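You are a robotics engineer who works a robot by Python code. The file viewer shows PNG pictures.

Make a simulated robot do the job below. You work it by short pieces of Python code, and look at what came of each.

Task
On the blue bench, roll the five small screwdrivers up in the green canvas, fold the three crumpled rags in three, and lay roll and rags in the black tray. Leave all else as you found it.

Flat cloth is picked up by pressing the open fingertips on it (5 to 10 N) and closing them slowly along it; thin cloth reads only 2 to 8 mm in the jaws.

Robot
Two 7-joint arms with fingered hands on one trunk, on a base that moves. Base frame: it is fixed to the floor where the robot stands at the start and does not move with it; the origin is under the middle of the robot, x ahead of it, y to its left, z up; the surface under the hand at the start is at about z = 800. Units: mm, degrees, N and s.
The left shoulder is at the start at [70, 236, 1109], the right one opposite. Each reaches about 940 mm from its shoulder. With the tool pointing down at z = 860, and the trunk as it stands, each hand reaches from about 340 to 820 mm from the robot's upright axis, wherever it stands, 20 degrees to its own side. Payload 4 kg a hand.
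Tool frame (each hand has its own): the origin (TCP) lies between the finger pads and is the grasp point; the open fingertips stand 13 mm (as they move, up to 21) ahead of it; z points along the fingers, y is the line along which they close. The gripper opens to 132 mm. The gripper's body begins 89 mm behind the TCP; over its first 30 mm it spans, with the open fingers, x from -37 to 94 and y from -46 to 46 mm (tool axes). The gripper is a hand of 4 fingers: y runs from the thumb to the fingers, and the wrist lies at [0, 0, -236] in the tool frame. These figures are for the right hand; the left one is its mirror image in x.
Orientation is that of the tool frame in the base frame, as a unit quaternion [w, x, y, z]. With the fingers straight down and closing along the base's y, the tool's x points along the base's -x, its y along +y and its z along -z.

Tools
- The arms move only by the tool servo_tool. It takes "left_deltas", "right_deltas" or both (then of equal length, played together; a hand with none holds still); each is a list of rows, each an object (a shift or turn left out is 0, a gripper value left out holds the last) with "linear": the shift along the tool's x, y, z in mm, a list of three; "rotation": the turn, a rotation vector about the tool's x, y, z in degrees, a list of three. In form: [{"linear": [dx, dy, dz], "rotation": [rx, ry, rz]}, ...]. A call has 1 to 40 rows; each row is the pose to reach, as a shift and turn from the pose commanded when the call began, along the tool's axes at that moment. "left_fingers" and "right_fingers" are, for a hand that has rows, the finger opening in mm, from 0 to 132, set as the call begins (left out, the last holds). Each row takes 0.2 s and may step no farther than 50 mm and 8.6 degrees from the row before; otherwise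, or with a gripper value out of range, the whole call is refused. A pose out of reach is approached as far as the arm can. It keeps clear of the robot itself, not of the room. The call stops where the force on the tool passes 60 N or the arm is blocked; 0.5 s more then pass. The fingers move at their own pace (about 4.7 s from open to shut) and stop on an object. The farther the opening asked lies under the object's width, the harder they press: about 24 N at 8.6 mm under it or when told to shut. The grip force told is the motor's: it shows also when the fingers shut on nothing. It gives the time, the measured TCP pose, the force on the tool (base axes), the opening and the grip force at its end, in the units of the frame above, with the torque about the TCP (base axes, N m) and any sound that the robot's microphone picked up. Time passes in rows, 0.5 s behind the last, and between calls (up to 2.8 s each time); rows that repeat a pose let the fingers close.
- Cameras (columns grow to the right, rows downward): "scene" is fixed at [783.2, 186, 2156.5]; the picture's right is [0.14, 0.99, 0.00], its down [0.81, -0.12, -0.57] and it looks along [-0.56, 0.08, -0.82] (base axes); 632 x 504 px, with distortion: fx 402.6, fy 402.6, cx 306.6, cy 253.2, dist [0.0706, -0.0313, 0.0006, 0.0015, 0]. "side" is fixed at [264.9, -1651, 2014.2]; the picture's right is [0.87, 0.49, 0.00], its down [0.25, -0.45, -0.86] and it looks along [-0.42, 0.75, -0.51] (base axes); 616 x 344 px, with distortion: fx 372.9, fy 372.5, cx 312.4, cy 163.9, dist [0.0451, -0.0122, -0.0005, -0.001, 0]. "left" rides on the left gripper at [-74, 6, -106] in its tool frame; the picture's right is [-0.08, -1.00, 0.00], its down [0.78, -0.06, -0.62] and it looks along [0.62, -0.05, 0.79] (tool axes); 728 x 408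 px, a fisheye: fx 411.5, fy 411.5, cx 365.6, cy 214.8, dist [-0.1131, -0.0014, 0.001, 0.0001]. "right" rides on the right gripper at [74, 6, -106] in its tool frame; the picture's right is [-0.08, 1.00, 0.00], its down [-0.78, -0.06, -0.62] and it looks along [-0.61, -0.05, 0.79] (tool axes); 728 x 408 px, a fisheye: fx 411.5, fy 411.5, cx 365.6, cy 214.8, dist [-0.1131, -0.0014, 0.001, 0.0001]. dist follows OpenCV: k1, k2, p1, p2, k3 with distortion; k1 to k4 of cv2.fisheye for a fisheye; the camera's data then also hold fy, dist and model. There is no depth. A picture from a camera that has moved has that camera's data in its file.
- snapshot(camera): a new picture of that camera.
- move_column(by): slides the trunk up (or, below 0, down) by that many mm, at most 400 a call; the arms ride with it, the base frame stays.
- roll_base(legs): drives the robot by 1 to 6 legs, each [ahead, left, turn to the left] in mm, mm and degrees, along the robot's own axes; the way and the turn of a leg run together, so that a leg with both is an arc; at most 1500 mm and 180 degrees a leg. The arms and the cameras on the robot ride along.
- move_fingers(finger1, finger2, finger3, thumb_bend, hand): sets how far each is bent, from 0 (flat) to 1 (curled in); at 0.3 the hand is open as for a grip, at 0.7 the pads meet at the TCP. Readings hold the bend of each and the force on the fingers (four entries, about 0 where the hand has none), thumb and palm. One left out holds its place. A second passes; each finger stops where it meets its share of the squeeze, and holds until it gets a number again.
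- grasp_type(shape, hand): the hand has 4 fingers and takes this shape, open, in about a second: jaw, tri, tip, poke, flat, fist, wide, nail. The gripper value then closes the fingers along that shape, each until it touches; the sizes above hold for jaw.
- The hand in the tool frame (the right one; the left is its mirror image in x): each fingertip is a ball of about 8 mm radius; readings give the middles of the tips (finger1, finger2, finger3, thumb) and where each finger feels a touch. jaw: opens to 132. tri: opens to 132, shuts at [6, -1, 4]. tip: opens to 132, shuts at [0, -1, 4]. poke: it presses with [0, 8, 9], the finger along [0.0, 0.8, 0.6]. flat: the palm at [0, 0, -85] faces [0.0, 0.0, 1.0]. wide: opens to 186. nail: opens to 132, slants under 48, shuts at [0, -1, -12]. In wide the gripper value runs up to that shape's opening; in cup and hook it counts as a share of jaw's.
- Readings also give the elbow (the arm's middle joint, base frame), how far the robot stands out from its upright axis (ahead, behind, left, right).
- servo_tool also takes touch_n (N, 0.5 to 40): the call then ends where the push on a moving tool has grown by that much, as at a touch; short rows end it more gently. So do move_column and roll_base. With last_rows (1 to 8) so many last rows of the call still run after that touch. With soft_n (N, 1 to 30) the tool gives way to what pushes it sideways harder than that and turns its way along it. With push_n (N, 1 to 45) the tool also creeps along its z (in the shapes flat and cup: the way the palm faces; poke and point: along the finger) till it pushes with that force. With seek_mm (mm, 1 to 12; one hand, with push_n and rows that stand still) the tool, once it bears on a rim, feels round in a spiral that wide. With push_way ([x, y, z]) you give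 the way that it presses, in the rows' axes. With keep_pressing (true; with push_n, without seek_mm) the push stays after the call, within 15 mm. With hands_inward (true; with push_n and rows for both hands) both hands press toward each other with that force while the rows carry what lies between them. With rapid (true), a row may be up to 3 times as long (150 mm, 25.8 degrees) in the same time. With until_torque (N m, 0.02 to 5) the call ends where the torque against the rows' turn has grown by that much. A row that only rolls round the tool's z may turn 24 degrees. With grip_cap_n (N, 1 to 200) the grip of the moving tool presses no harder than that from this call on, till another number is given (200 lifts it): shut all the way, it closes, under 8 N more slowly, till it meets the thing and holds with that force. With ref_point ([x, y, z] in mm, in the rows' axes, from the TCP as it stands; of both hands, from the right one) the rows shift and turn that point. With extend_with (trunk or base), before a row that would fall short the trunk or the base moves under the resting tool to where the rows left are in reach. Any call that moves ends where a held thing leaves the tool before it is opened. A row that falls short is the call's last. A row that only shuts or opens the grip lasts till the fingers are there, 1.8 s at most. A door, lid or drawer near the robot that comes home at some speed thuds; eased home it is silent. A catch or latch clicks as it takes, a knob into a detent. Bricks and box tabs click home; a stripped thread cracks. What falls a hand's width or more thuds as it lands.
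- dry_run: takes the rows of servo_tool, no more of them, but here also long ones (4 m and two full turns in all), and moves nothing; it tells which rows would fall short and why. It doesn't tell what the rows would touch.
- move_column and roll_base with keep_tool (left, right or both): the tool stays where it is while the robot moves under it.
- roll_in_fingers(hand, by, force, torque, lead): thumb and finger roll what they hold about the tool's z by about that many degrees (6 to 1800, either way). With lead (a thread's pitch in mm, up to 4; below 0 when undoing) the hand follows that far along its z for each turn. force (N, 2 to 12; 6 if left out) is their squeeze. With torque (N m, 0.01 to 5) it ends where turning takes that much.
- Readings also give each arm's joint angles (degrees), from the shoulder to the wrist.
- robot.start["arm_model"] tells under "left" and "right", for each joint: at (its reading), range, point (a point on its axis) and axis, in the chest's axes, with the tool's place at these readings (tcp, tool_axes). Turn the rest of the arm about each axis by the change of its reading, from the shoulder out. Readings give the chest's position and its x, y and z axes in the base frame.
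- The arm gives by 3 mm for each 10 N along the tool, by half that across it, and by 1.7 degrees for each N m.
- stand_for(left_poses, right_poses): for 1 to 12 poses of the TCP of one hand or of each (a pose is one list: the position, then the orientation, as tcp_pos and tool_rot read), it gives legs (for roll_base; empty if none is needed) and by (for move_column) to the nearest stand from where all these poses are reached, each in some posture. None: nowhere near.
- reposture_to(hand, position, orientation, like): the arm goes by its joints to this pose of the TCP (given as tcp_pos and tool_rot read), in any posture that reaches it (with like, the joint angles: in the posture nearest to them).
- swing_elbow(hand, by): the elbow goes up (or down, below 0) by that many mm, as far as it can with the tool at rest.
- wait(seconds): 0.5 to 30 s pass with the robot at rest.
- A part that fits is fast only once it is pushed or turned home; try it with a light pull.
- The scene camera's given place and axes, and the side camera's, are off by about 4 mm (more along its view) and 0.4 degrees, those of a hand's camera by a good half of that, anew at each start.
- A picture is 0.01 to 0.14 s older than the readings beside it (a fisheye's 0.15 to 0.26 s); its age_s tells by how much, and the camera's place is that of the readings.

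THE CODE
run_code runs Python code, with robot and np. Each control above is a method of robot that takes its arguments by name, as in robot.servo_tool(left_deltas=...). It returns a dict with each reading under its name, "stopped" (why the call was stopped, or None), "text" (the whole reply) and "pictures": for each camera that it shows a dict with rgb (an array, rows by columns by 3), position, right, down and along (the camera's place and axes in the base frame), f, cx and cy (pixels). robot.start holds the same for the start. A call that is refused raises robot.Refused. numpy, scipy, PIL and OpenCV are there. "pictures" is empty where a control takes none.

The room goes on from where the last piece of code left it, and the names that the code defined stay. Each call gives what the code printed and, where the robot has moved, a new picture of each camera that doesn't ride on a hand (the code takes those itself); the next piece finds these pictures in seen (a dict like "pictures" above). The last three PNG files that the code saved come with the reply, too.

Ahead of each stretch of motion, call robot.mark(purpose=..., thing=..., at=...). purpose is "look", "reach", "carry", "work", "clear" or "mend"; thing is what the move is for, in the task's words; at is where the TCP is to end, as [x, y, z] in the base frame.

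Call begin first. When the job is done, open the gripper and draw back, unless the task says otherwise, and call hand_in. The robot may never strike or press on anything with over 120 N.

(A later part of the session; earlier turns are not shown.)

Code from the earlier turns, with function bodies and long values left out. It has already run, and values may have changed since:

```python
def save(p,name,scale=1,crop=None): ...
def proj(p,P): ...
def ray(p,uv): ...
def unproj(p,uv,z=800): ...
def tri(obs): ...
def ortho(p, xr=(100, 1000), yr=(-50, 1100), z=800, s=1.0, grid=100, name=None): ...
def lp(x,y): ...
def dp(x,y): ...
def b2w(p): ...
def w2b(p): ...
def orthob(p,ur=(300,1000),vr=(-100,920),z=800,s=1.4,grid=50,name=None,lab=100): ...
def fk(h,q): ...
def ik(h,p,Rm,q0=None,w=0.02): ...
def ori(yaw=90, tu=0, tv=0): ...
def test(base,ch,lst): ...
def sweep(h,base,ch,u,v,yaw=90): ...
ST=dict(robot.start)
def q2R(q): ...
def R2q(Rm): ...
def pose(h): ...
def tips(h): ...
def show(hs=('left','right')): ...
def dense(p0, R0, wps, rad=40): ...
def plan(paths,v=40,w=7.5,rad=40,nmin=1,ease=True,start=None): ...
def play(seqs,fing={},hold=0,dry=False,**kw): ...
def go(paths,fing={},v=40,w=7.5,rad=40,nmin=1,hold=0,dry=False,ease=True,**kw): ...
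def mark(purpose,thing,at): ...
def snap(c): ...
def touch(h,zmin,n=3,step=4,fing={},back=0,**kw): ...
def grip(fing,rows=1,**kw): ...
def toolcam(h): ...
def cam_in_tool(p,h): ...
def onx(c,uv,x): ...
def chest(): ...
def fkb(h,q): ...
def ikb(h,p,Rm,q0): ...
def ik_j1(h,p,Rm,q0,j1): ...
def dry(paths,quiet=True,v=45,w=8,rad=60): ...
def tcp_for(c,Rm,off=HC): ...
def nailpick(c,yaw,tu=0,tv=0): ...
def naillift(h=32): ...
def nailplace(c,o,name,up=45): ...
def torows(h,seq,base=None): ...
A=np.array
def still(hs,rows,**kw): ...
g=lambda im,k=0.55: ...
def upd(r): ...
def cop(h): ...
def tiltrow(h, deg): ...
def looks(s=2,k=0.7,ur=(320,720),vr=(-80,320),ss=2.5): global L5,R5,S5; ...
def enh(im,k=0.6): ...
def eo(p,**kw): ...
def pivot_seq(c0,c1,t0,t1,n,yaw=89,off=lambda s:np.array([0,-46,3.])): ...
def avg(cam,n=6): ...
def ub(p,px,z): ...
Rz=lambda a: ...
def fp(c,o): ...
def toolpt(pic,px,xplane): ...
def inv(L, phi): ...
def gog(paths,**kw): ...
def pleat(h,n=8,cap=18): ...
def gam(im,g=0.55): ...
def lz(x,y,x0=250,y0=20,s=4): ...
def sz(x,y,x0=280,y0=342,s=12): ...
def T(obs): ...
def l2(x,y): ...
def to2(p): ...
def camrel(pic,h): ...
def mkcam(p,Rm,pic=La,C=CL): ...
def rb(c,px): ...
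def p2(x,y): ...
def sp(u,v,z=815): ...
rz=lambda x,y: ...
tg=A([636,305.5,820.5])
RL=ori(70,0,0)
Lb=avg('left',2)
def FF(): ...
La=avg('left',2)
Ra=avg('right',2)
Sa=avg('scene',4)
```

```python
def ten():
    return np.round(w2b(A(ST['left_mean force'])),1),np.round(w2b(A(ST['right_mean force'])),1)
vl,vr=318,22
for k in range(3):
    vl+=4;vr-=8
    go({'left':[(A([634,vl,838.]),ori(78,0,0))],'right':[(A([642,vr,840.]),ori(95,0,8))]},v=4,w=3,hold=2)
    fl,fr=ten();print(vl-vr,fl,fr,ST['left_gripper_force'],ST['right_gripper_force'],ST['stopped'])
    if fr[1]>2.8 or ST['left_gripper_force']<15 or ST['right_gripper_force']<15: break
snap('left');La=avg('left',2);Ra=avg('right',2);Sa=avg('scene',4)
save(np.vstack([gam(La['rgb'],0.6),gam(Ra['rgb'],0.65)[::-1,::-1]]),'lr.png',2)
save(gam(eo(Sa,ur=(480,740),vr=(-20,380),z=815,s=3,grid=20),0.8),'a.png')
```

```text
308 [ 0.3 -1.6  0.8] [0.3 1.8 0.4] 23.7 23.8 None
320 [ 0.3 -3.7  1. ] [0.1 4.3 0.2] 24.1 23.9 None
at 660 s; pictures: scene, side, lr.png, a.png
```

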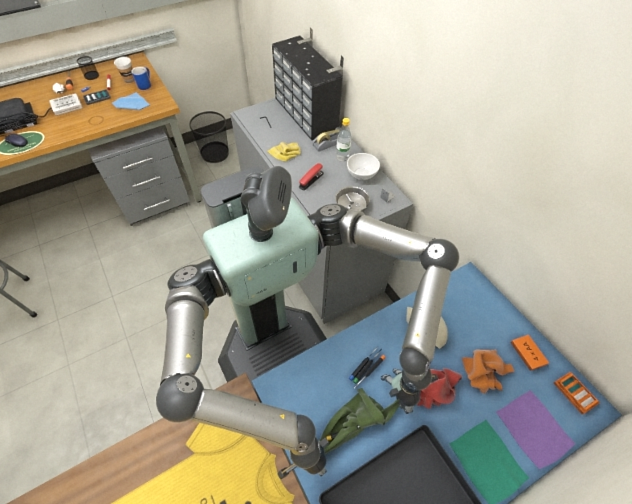

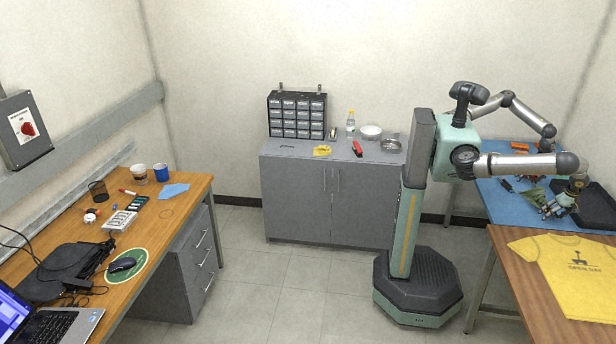

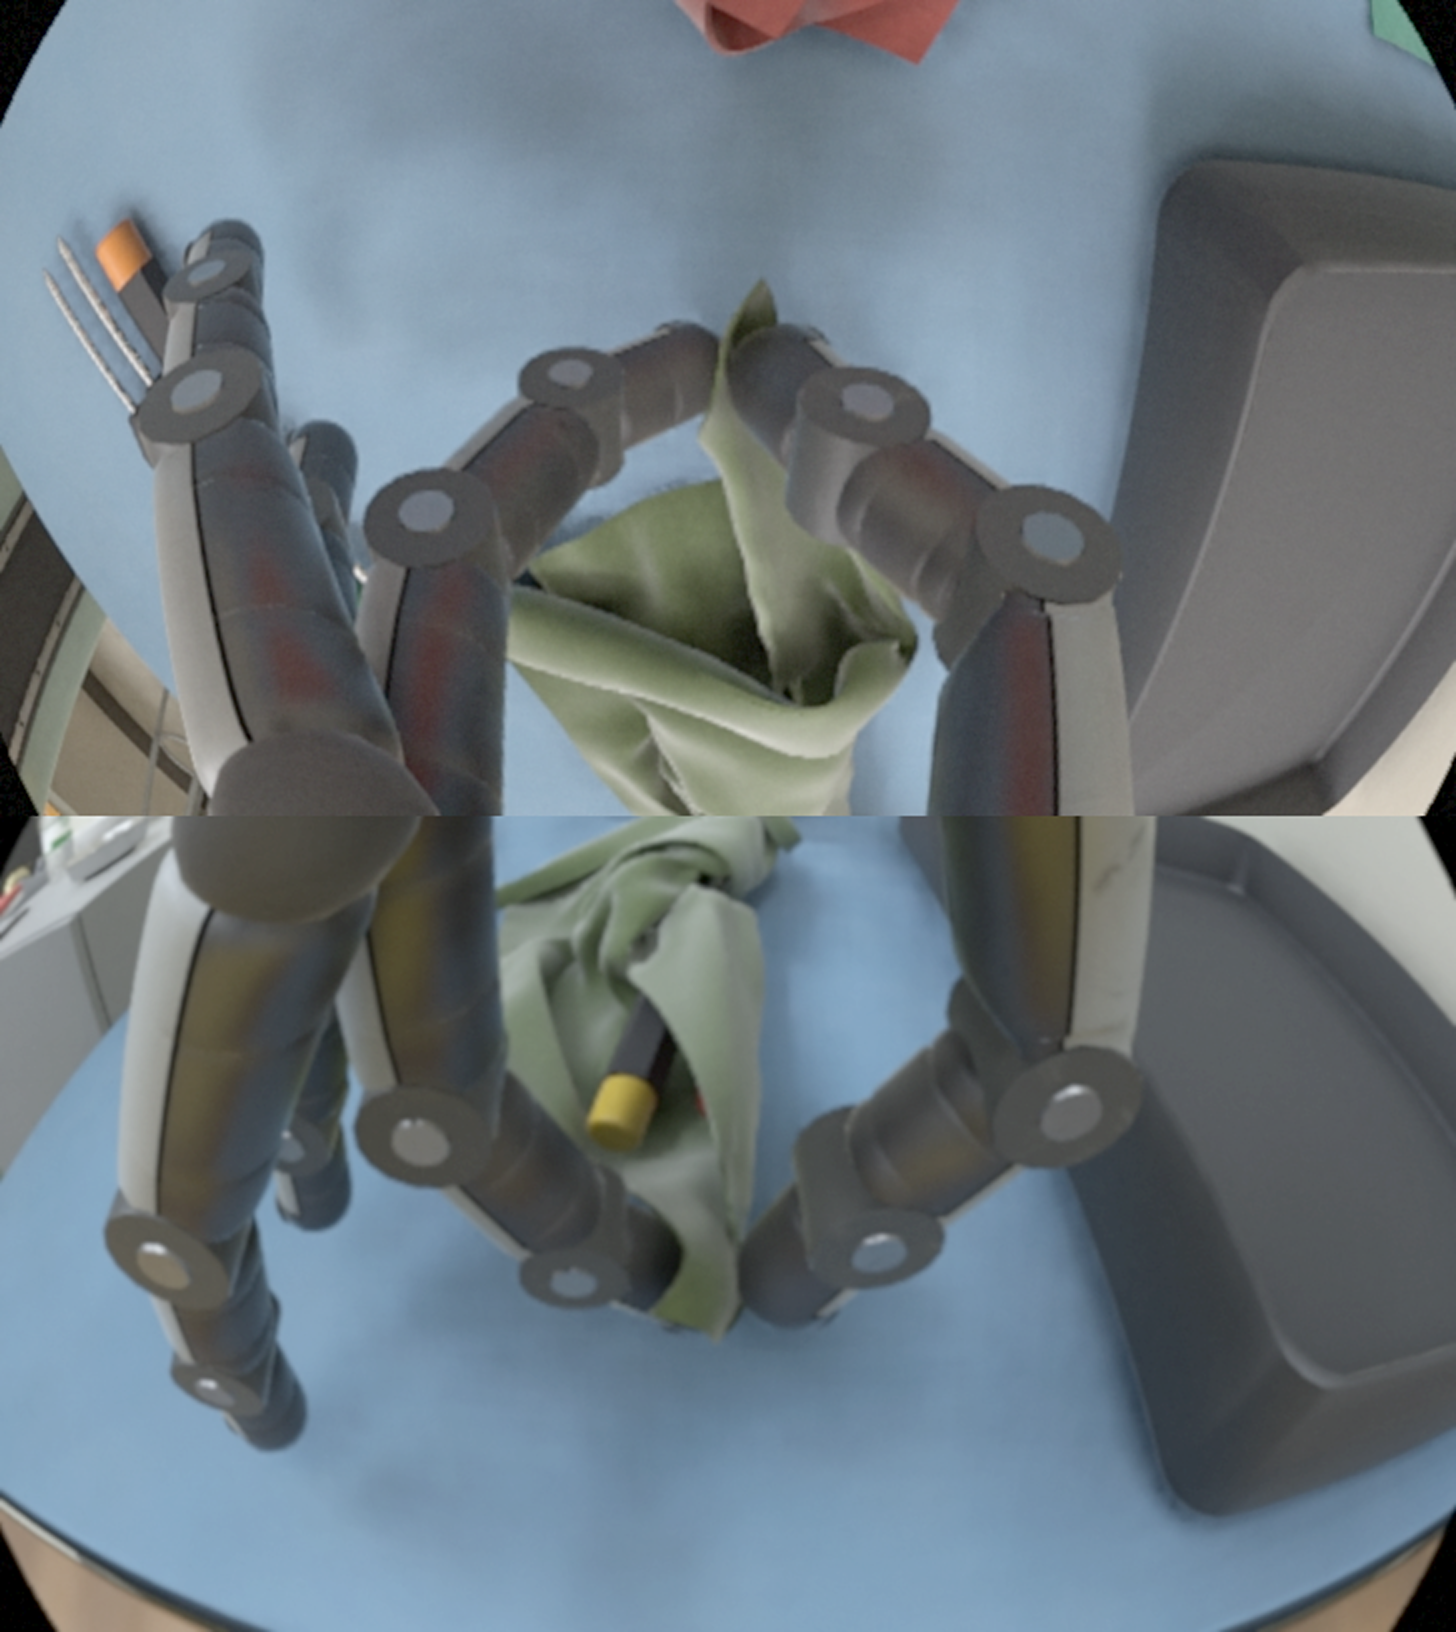

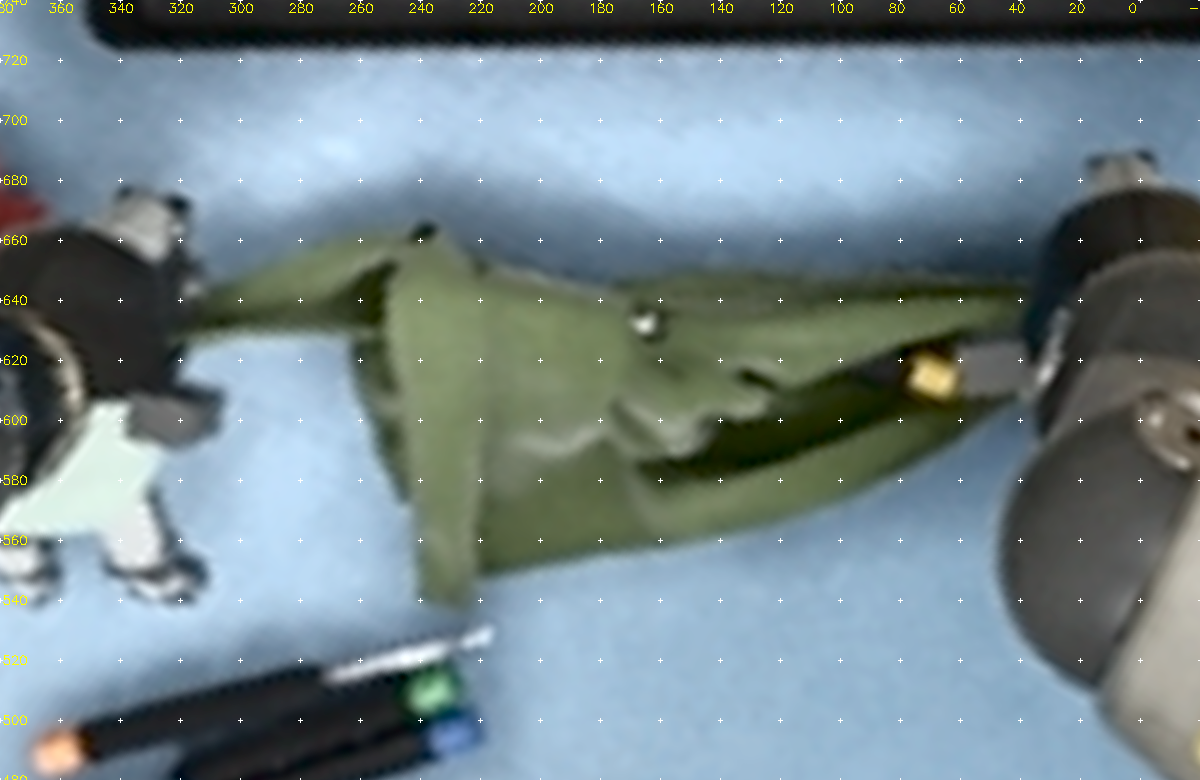

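```python
Lb=avg('left',5);Rb=avg('right',3)
vr-=7;vl+=2
go({'left':[(A([634,vl,838.]),ori(78,0,0))],'right':[(A([642,vr,840.]),ori(95,0,8))]},v=3,w=3,hold=3)
fl,fr=ten();print(vl-vr,fl,fr,ST['left_gripper_force'],ST['right_gripper_force'],ST['stopped'])
snap('left');La=avg('left',5);Ra=avg('right',3);Sa=avg('scene',4)
save(np.hstack([gam(Lb['rgb'][120:400,330:480],0.5),gam(La['rgb'][120:400,330:480],0.5)]),'l.png',5)
save(np.hstack([gam(Rb['rgb'][::-1,::-1][0:280,250:420],0.6),gam(Ra['rgb'][::-1,::-1][0:280,250:420],0.6)]),'r.png',4)
```

```text
329 [ 0.2 -6.1  0.9] [0.3 6.2 0.3] 23.8 23.9 None
at 666 s; pictures: scene, side, l.png, r.png
```

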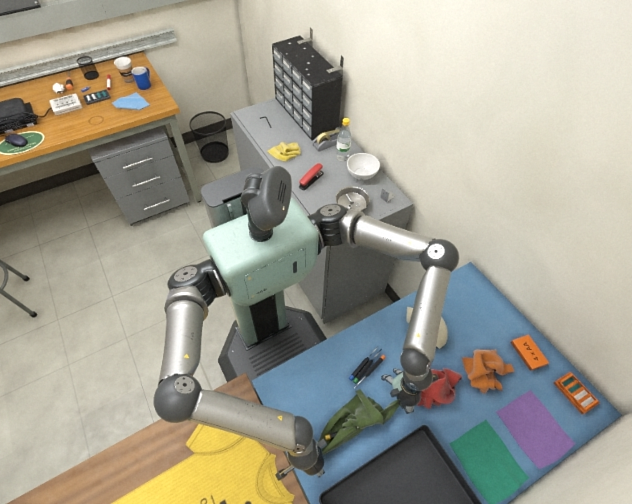

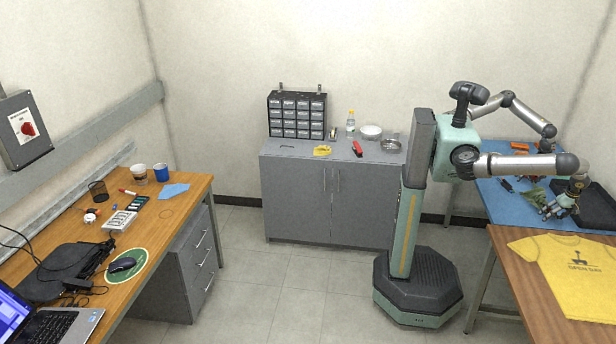

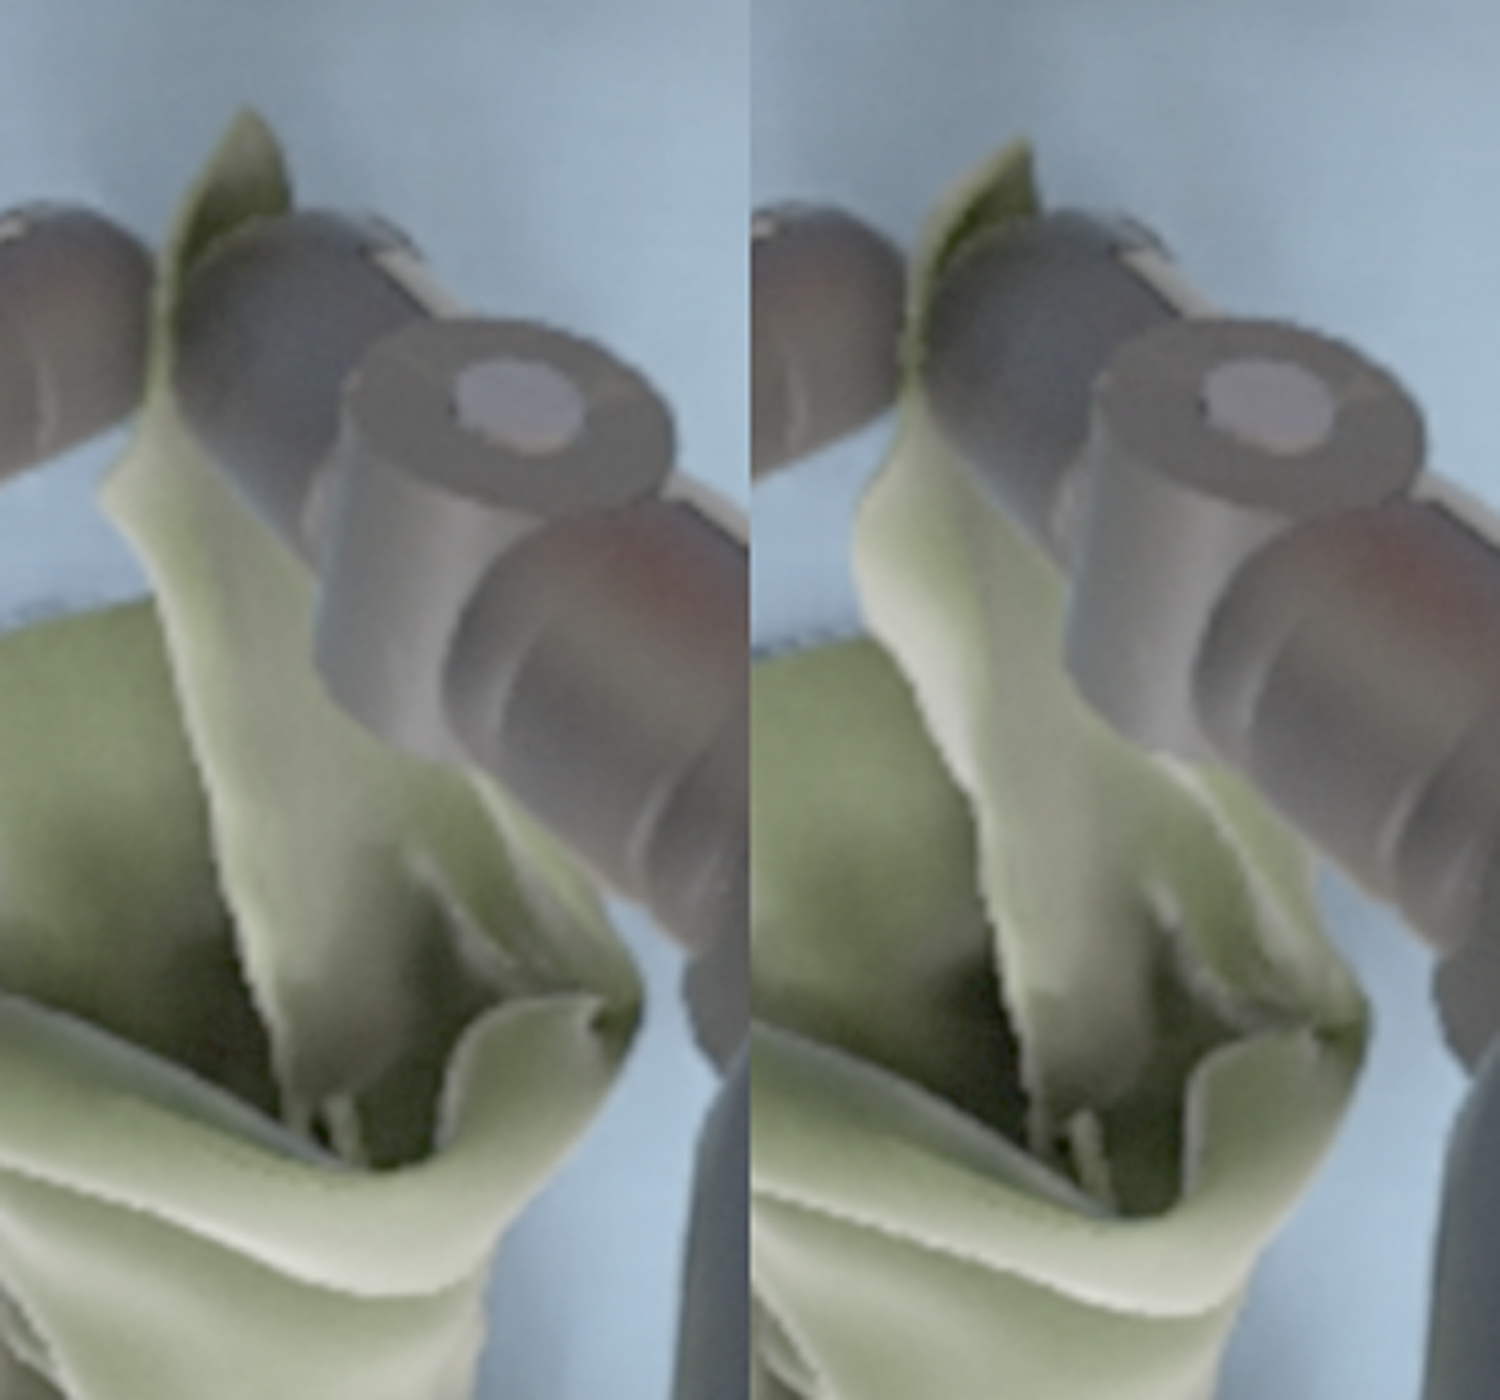

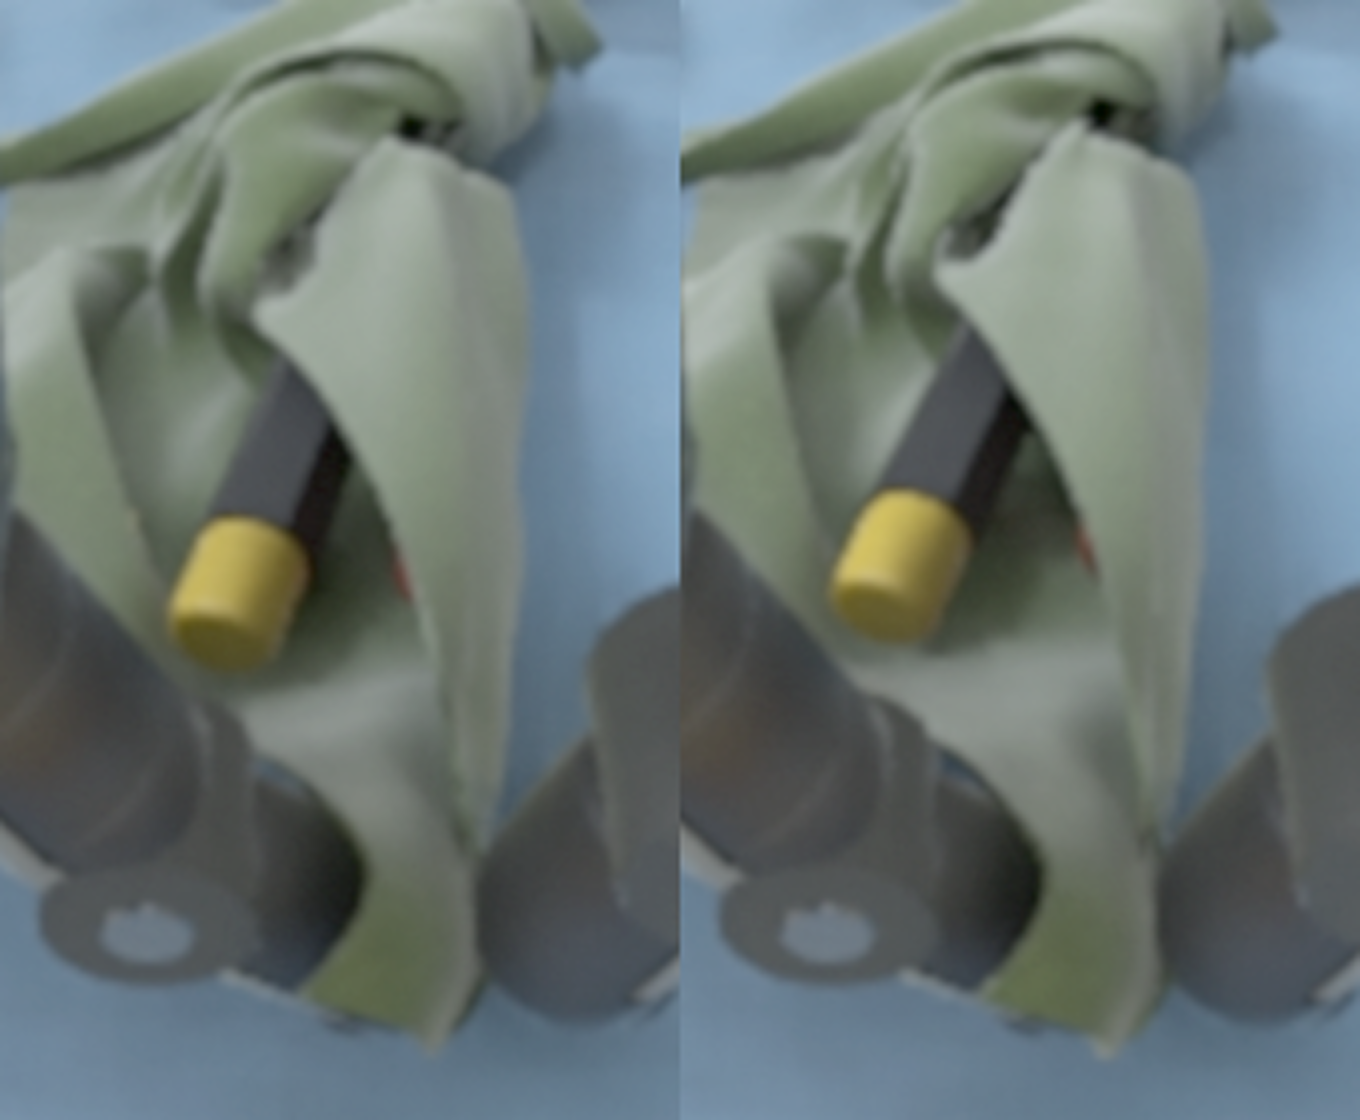

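```python
prev=6.2
for k in range(3):
    vr-=5;vl+=2
    go({'left':[(A([634,vl,838.]),ori(78,0,0))],'right':[(A([642,vr,840.]),ori(95,0,8))]},v=3.5,w=3,hold=2)
    fl,fr=ten();print(vl-vr,fl,fr,ST['left_gripper_force'],ST['right_gripper_force'],ST['stopped'])
    if fr[1]>9.5 or fr[1]<prev-1 or ST['left_gripper_force']<15 or ST['right_gripper_force']<15: break
    prev=fr[1]
snap('left');La=avg('left',3);Ra=avg('right',3);Sa=avg('scene',4)
save(np.vstack([gam(La['rgb'],0.6),gam(Ra['rgb'],0.65)[::-1,::-1]]),'lr.png',2)
save(gam(eo(Sa,ur=(480,740),vr=(-20,380),z=815,s=3,grid=20),0.8),'a.png')
```

```text
336 [ 0.2 -5.4  1.2] [0.1 5.6 0.4] 24.0 24.5 None
343 [ 0.4 -7.   0.3] [0.  6.9 0.2] 23.9 24.0 None
350 [ 0.3 -1.4  1.4] [0.1 1.5 0.4] 23.7 23.8 None
at 671 s; pictures: scene, side, lr.png, a.png
```

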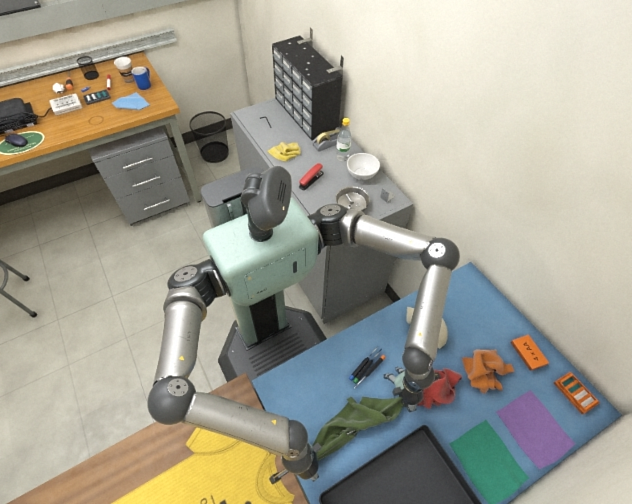

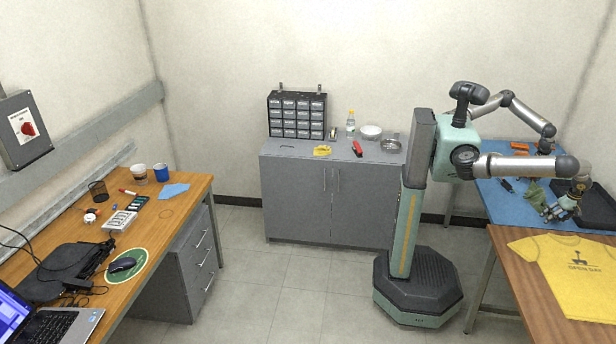

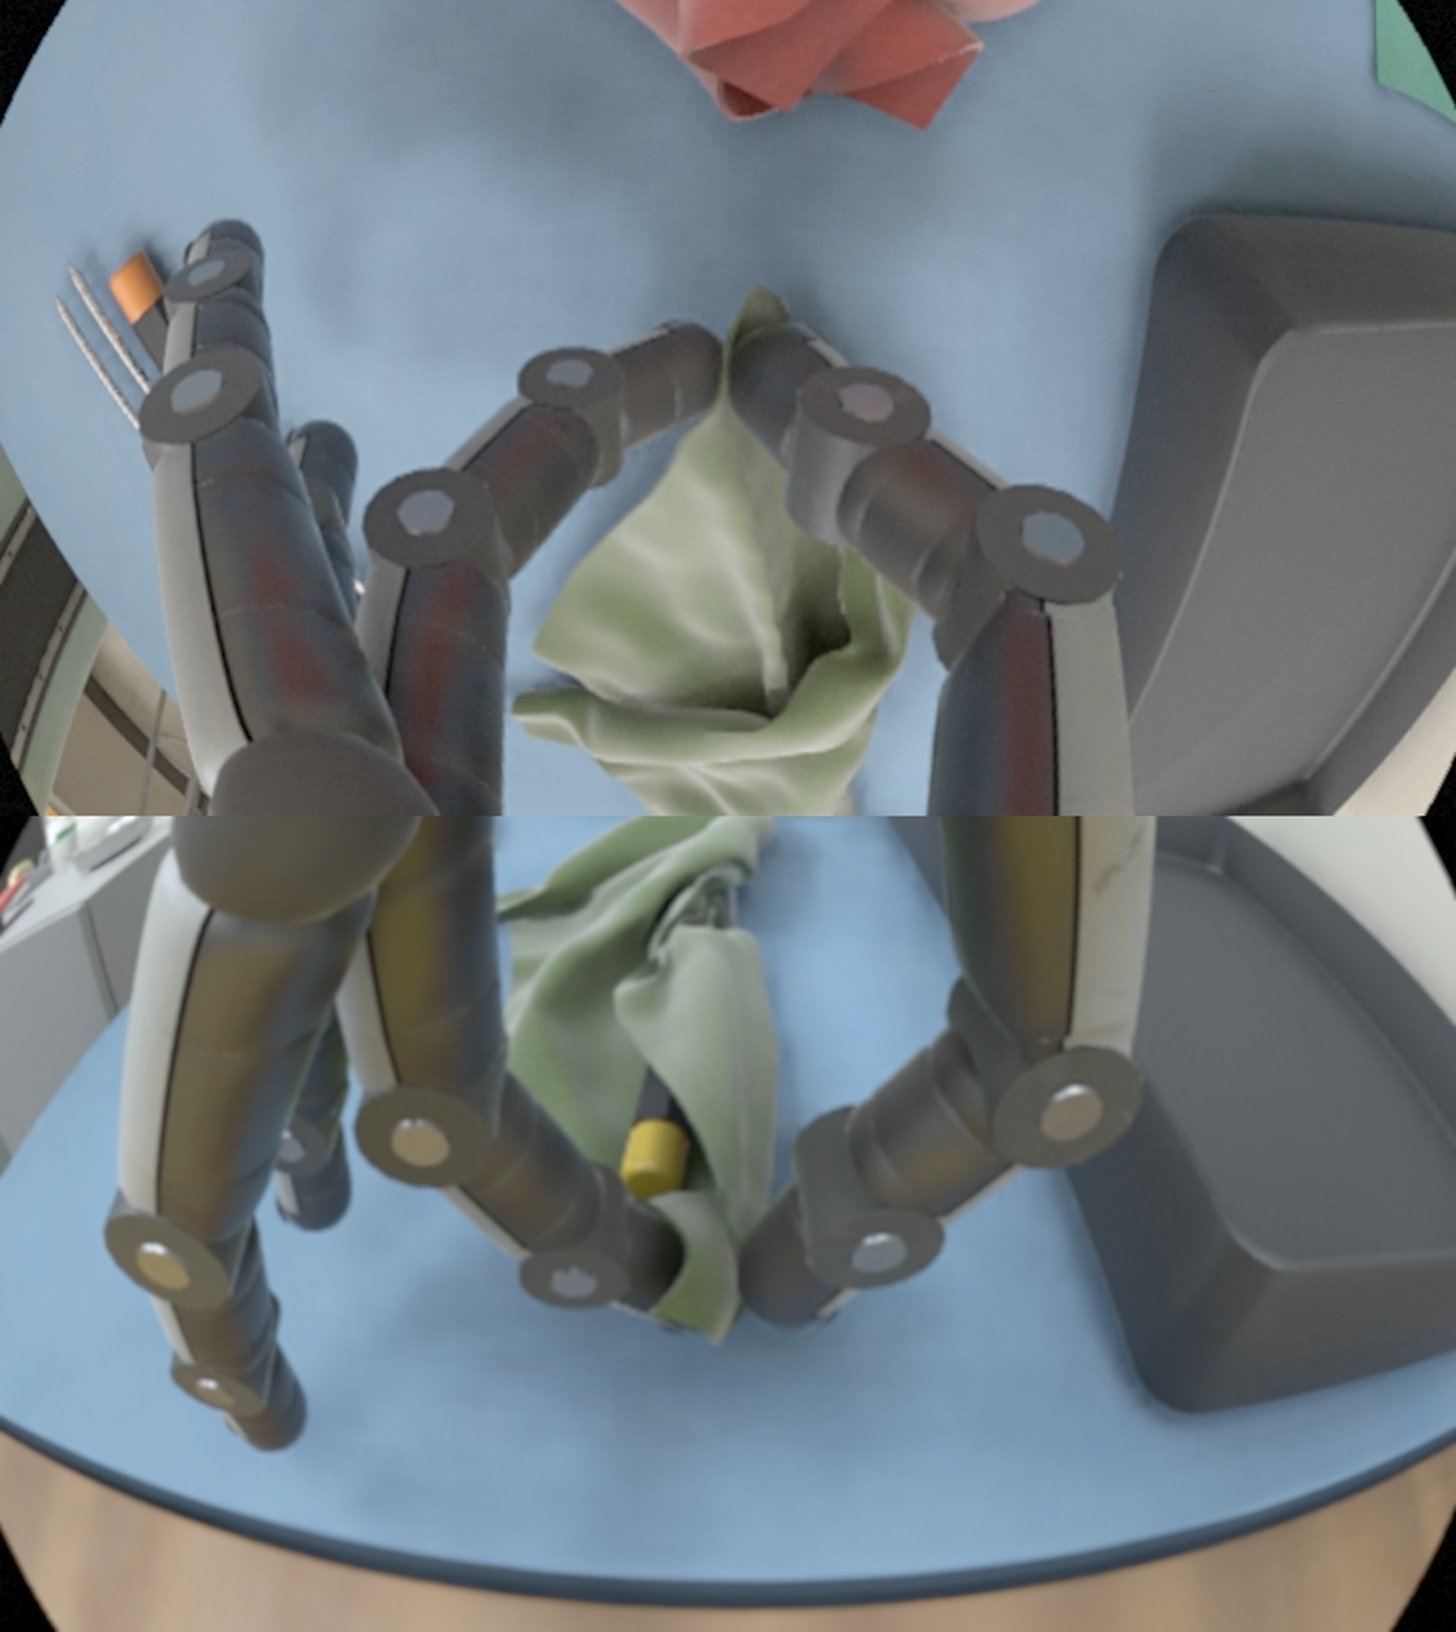

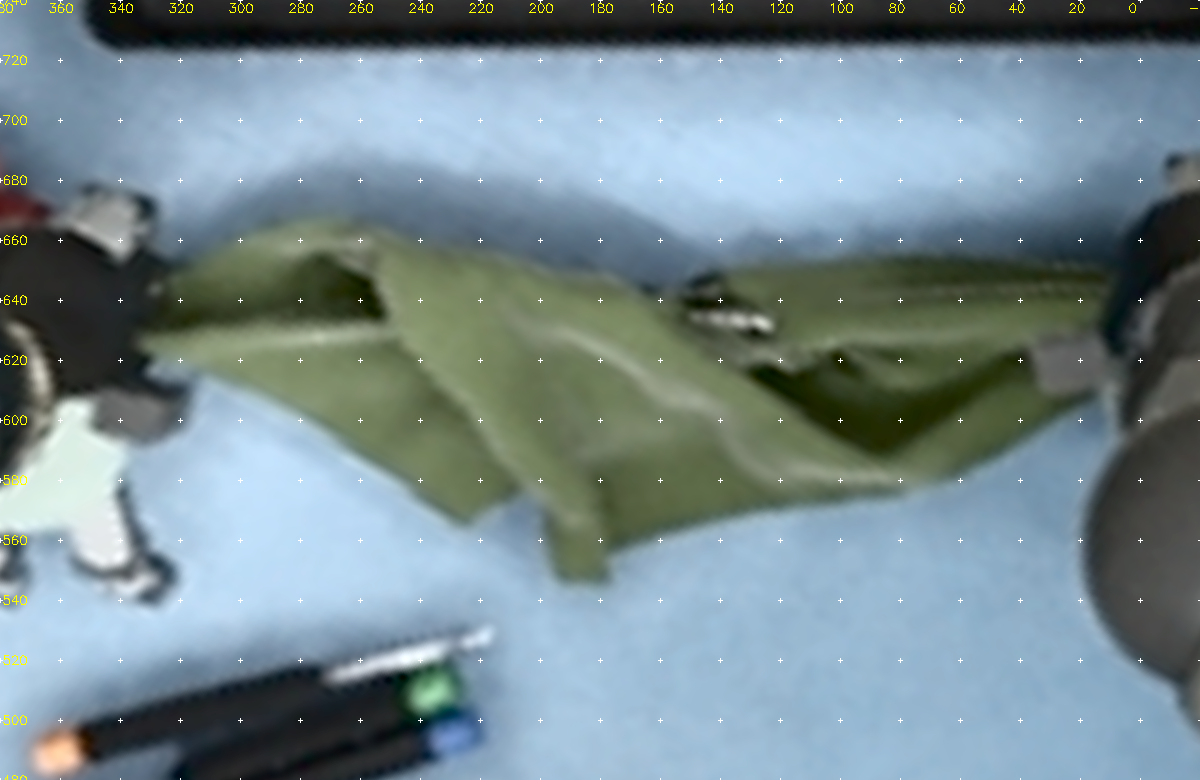

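```python
prev=1.5
for k in range(4):
    vr-=5;vl+=4
    go({'left':[(A([634,vl,838.]),ori(80,0,0))],'right':[(A([642,vr,840.]),ori(95,0,8))]},v=4.5,w=3,hold=2)
    fl,fr=ten();print(vl-vr,fl,fr,ST['left_gripper_force'],ST['right_gripper_force'],ST['stopped'])
    if fr[1]>5.5 or ST['left_gripper_force']<15 or ST['right_gripper_force']<15: break
    prev=fr[1]
snap('left');La=avg('left',3);Ra=avg('right',4);Sa=avg('scene',6)
save(np.hstack([gam(La['rgb'][128:408,240:480],0.6),gam(Ra['rgb'][::-1,::-1][0:280,220:420],0.6)]),'lr.png',4)
save(gam(eo(Sa,ur=(480,740),vr=(-40,380),z=815,s=3,grid=20),0.8),'a.png')
```

```text
359 [ 0.3 -0.4  1.2] [0.3 0.6 0.4] 23.6 24.0 None
368 [ 0.3 -0.5  0.6] [0.4 0.6 0.3] 23.5 24.0 None
377 [ 0.4 -0.3  0.7] [0.4 0.6 0.2] 24.3 23.8 None
386 [ 0.2 -0.2  0.6] [ 0.2  0.6 -0. ] 23.6 24.1 None
at 679 s; pictures: scene, side, lr.png, a.png
```

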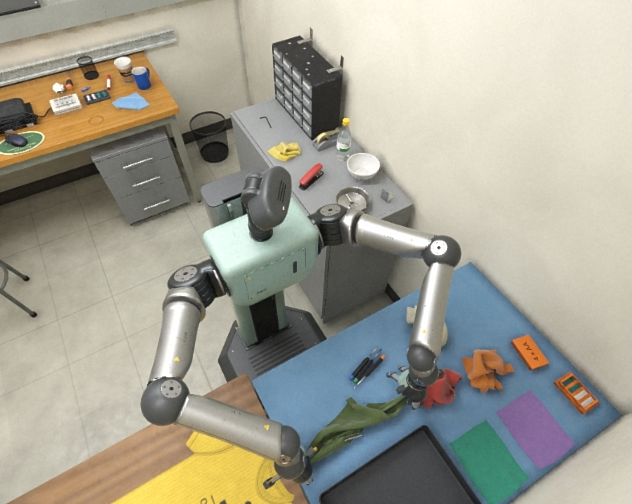

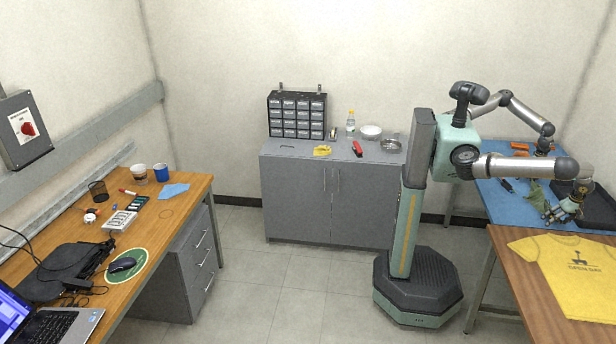

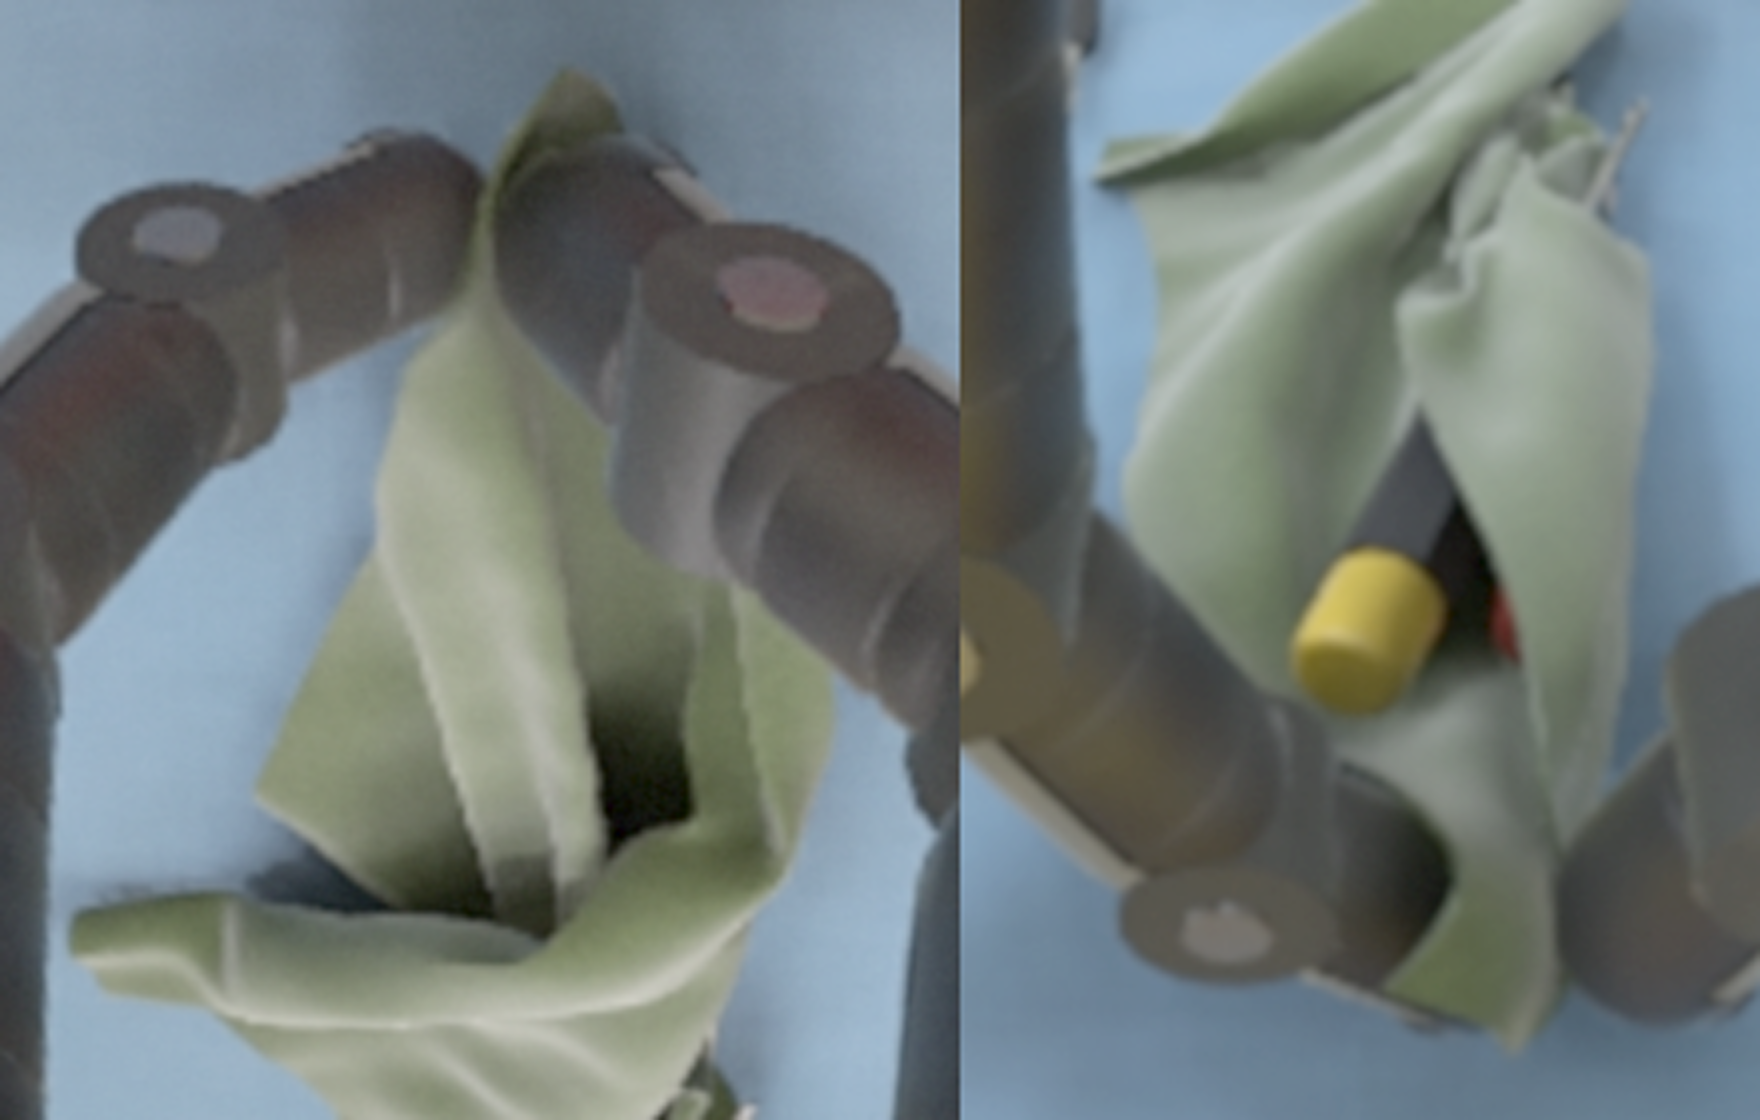

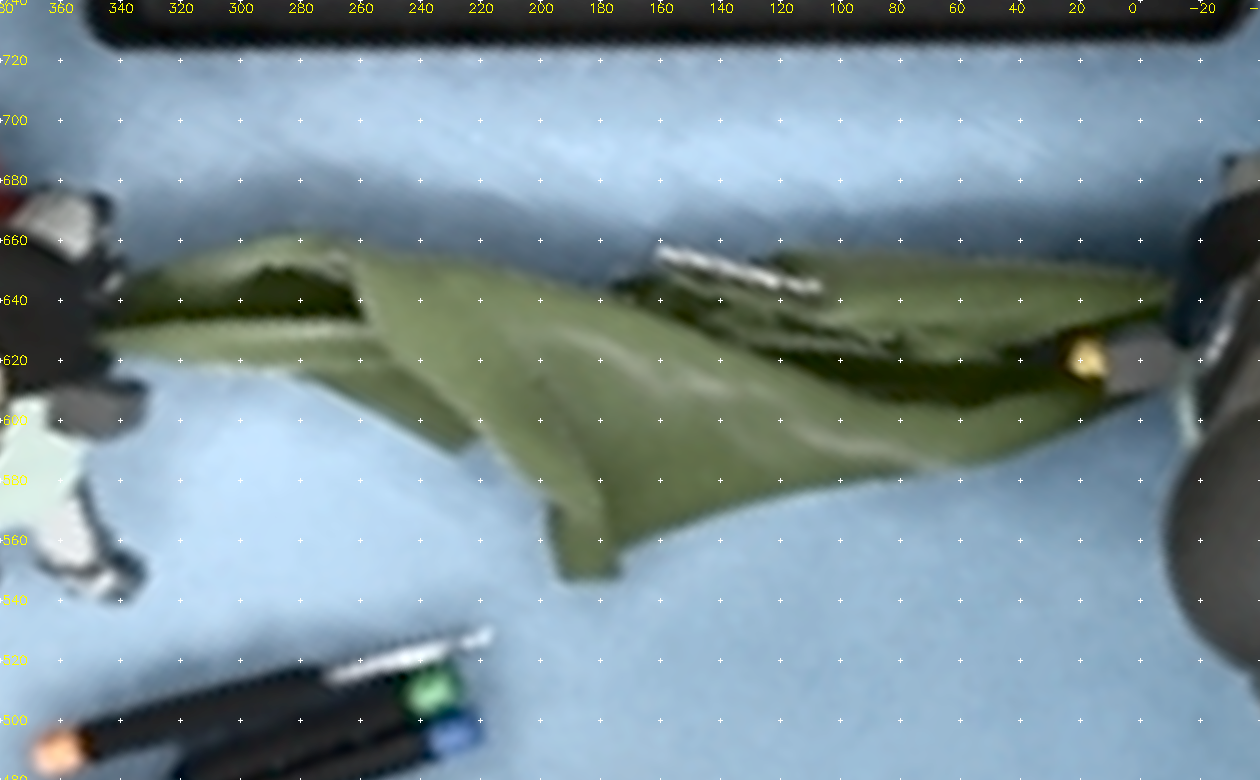

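```python
pL=A([592,340,828.]); RL=ori(85,0,0)
mark('mend','green canvas: lay the far corner down',pL)
gog({'left':[(pL,RL)]},v=10,w=4)
grip({'left':42},rows=1)
pL=A([650,205,885.]); RL=ori(90,0,-8)
mark('mend','green canvas: reach for the near corner beside the shafts',pL)
gog({'left':[(A([600,335,880.]),ori(86,0,0)),(pL,RL)]},v=28,w=4,rad=30,hold=1)
snap('left');Sa=avg('scene',5);La=avg('left',4);Ra=avg('right',3)
save(gam(La['rgb'],0.6),'l.png',2)
save(gam(eo(Sa,ur=(520,720),vr=(-20,260),z=815,s=4,grid=20),0.8),'a.png')
save(gam(Ra['rgb'][::-1,::-1][0:280,200:450],0.6),'r.png',4)
show(['left','right'])
```

```text
t 684.7 stopped: None
left [650.3 204.9 884.9] z [-0.   -0.14 -0.99] y [-1.  0. -0.] F [0.2 0.8 0.7] w 42.6 gf 0.0 ff [0.0, 0.1, 0.1, 0.0, 0.0, 0.0] q [110, 19, -115, 85, -66, 24, -23]
right [642.  -37.1 839.8] z [-0.01  0.14 -0.99] y [-1.   -0.09 -0.01] F [0.4 0.2 0.3] w 0.0 gf 23.5 ff [0.0, 0.1, 0.0, 0.1, 0.1, 0.1] q [112, 29, -126, 91, -57, 23, -33]
at 686 s; pictures: scene, side, l.png, a.png, r.png
```

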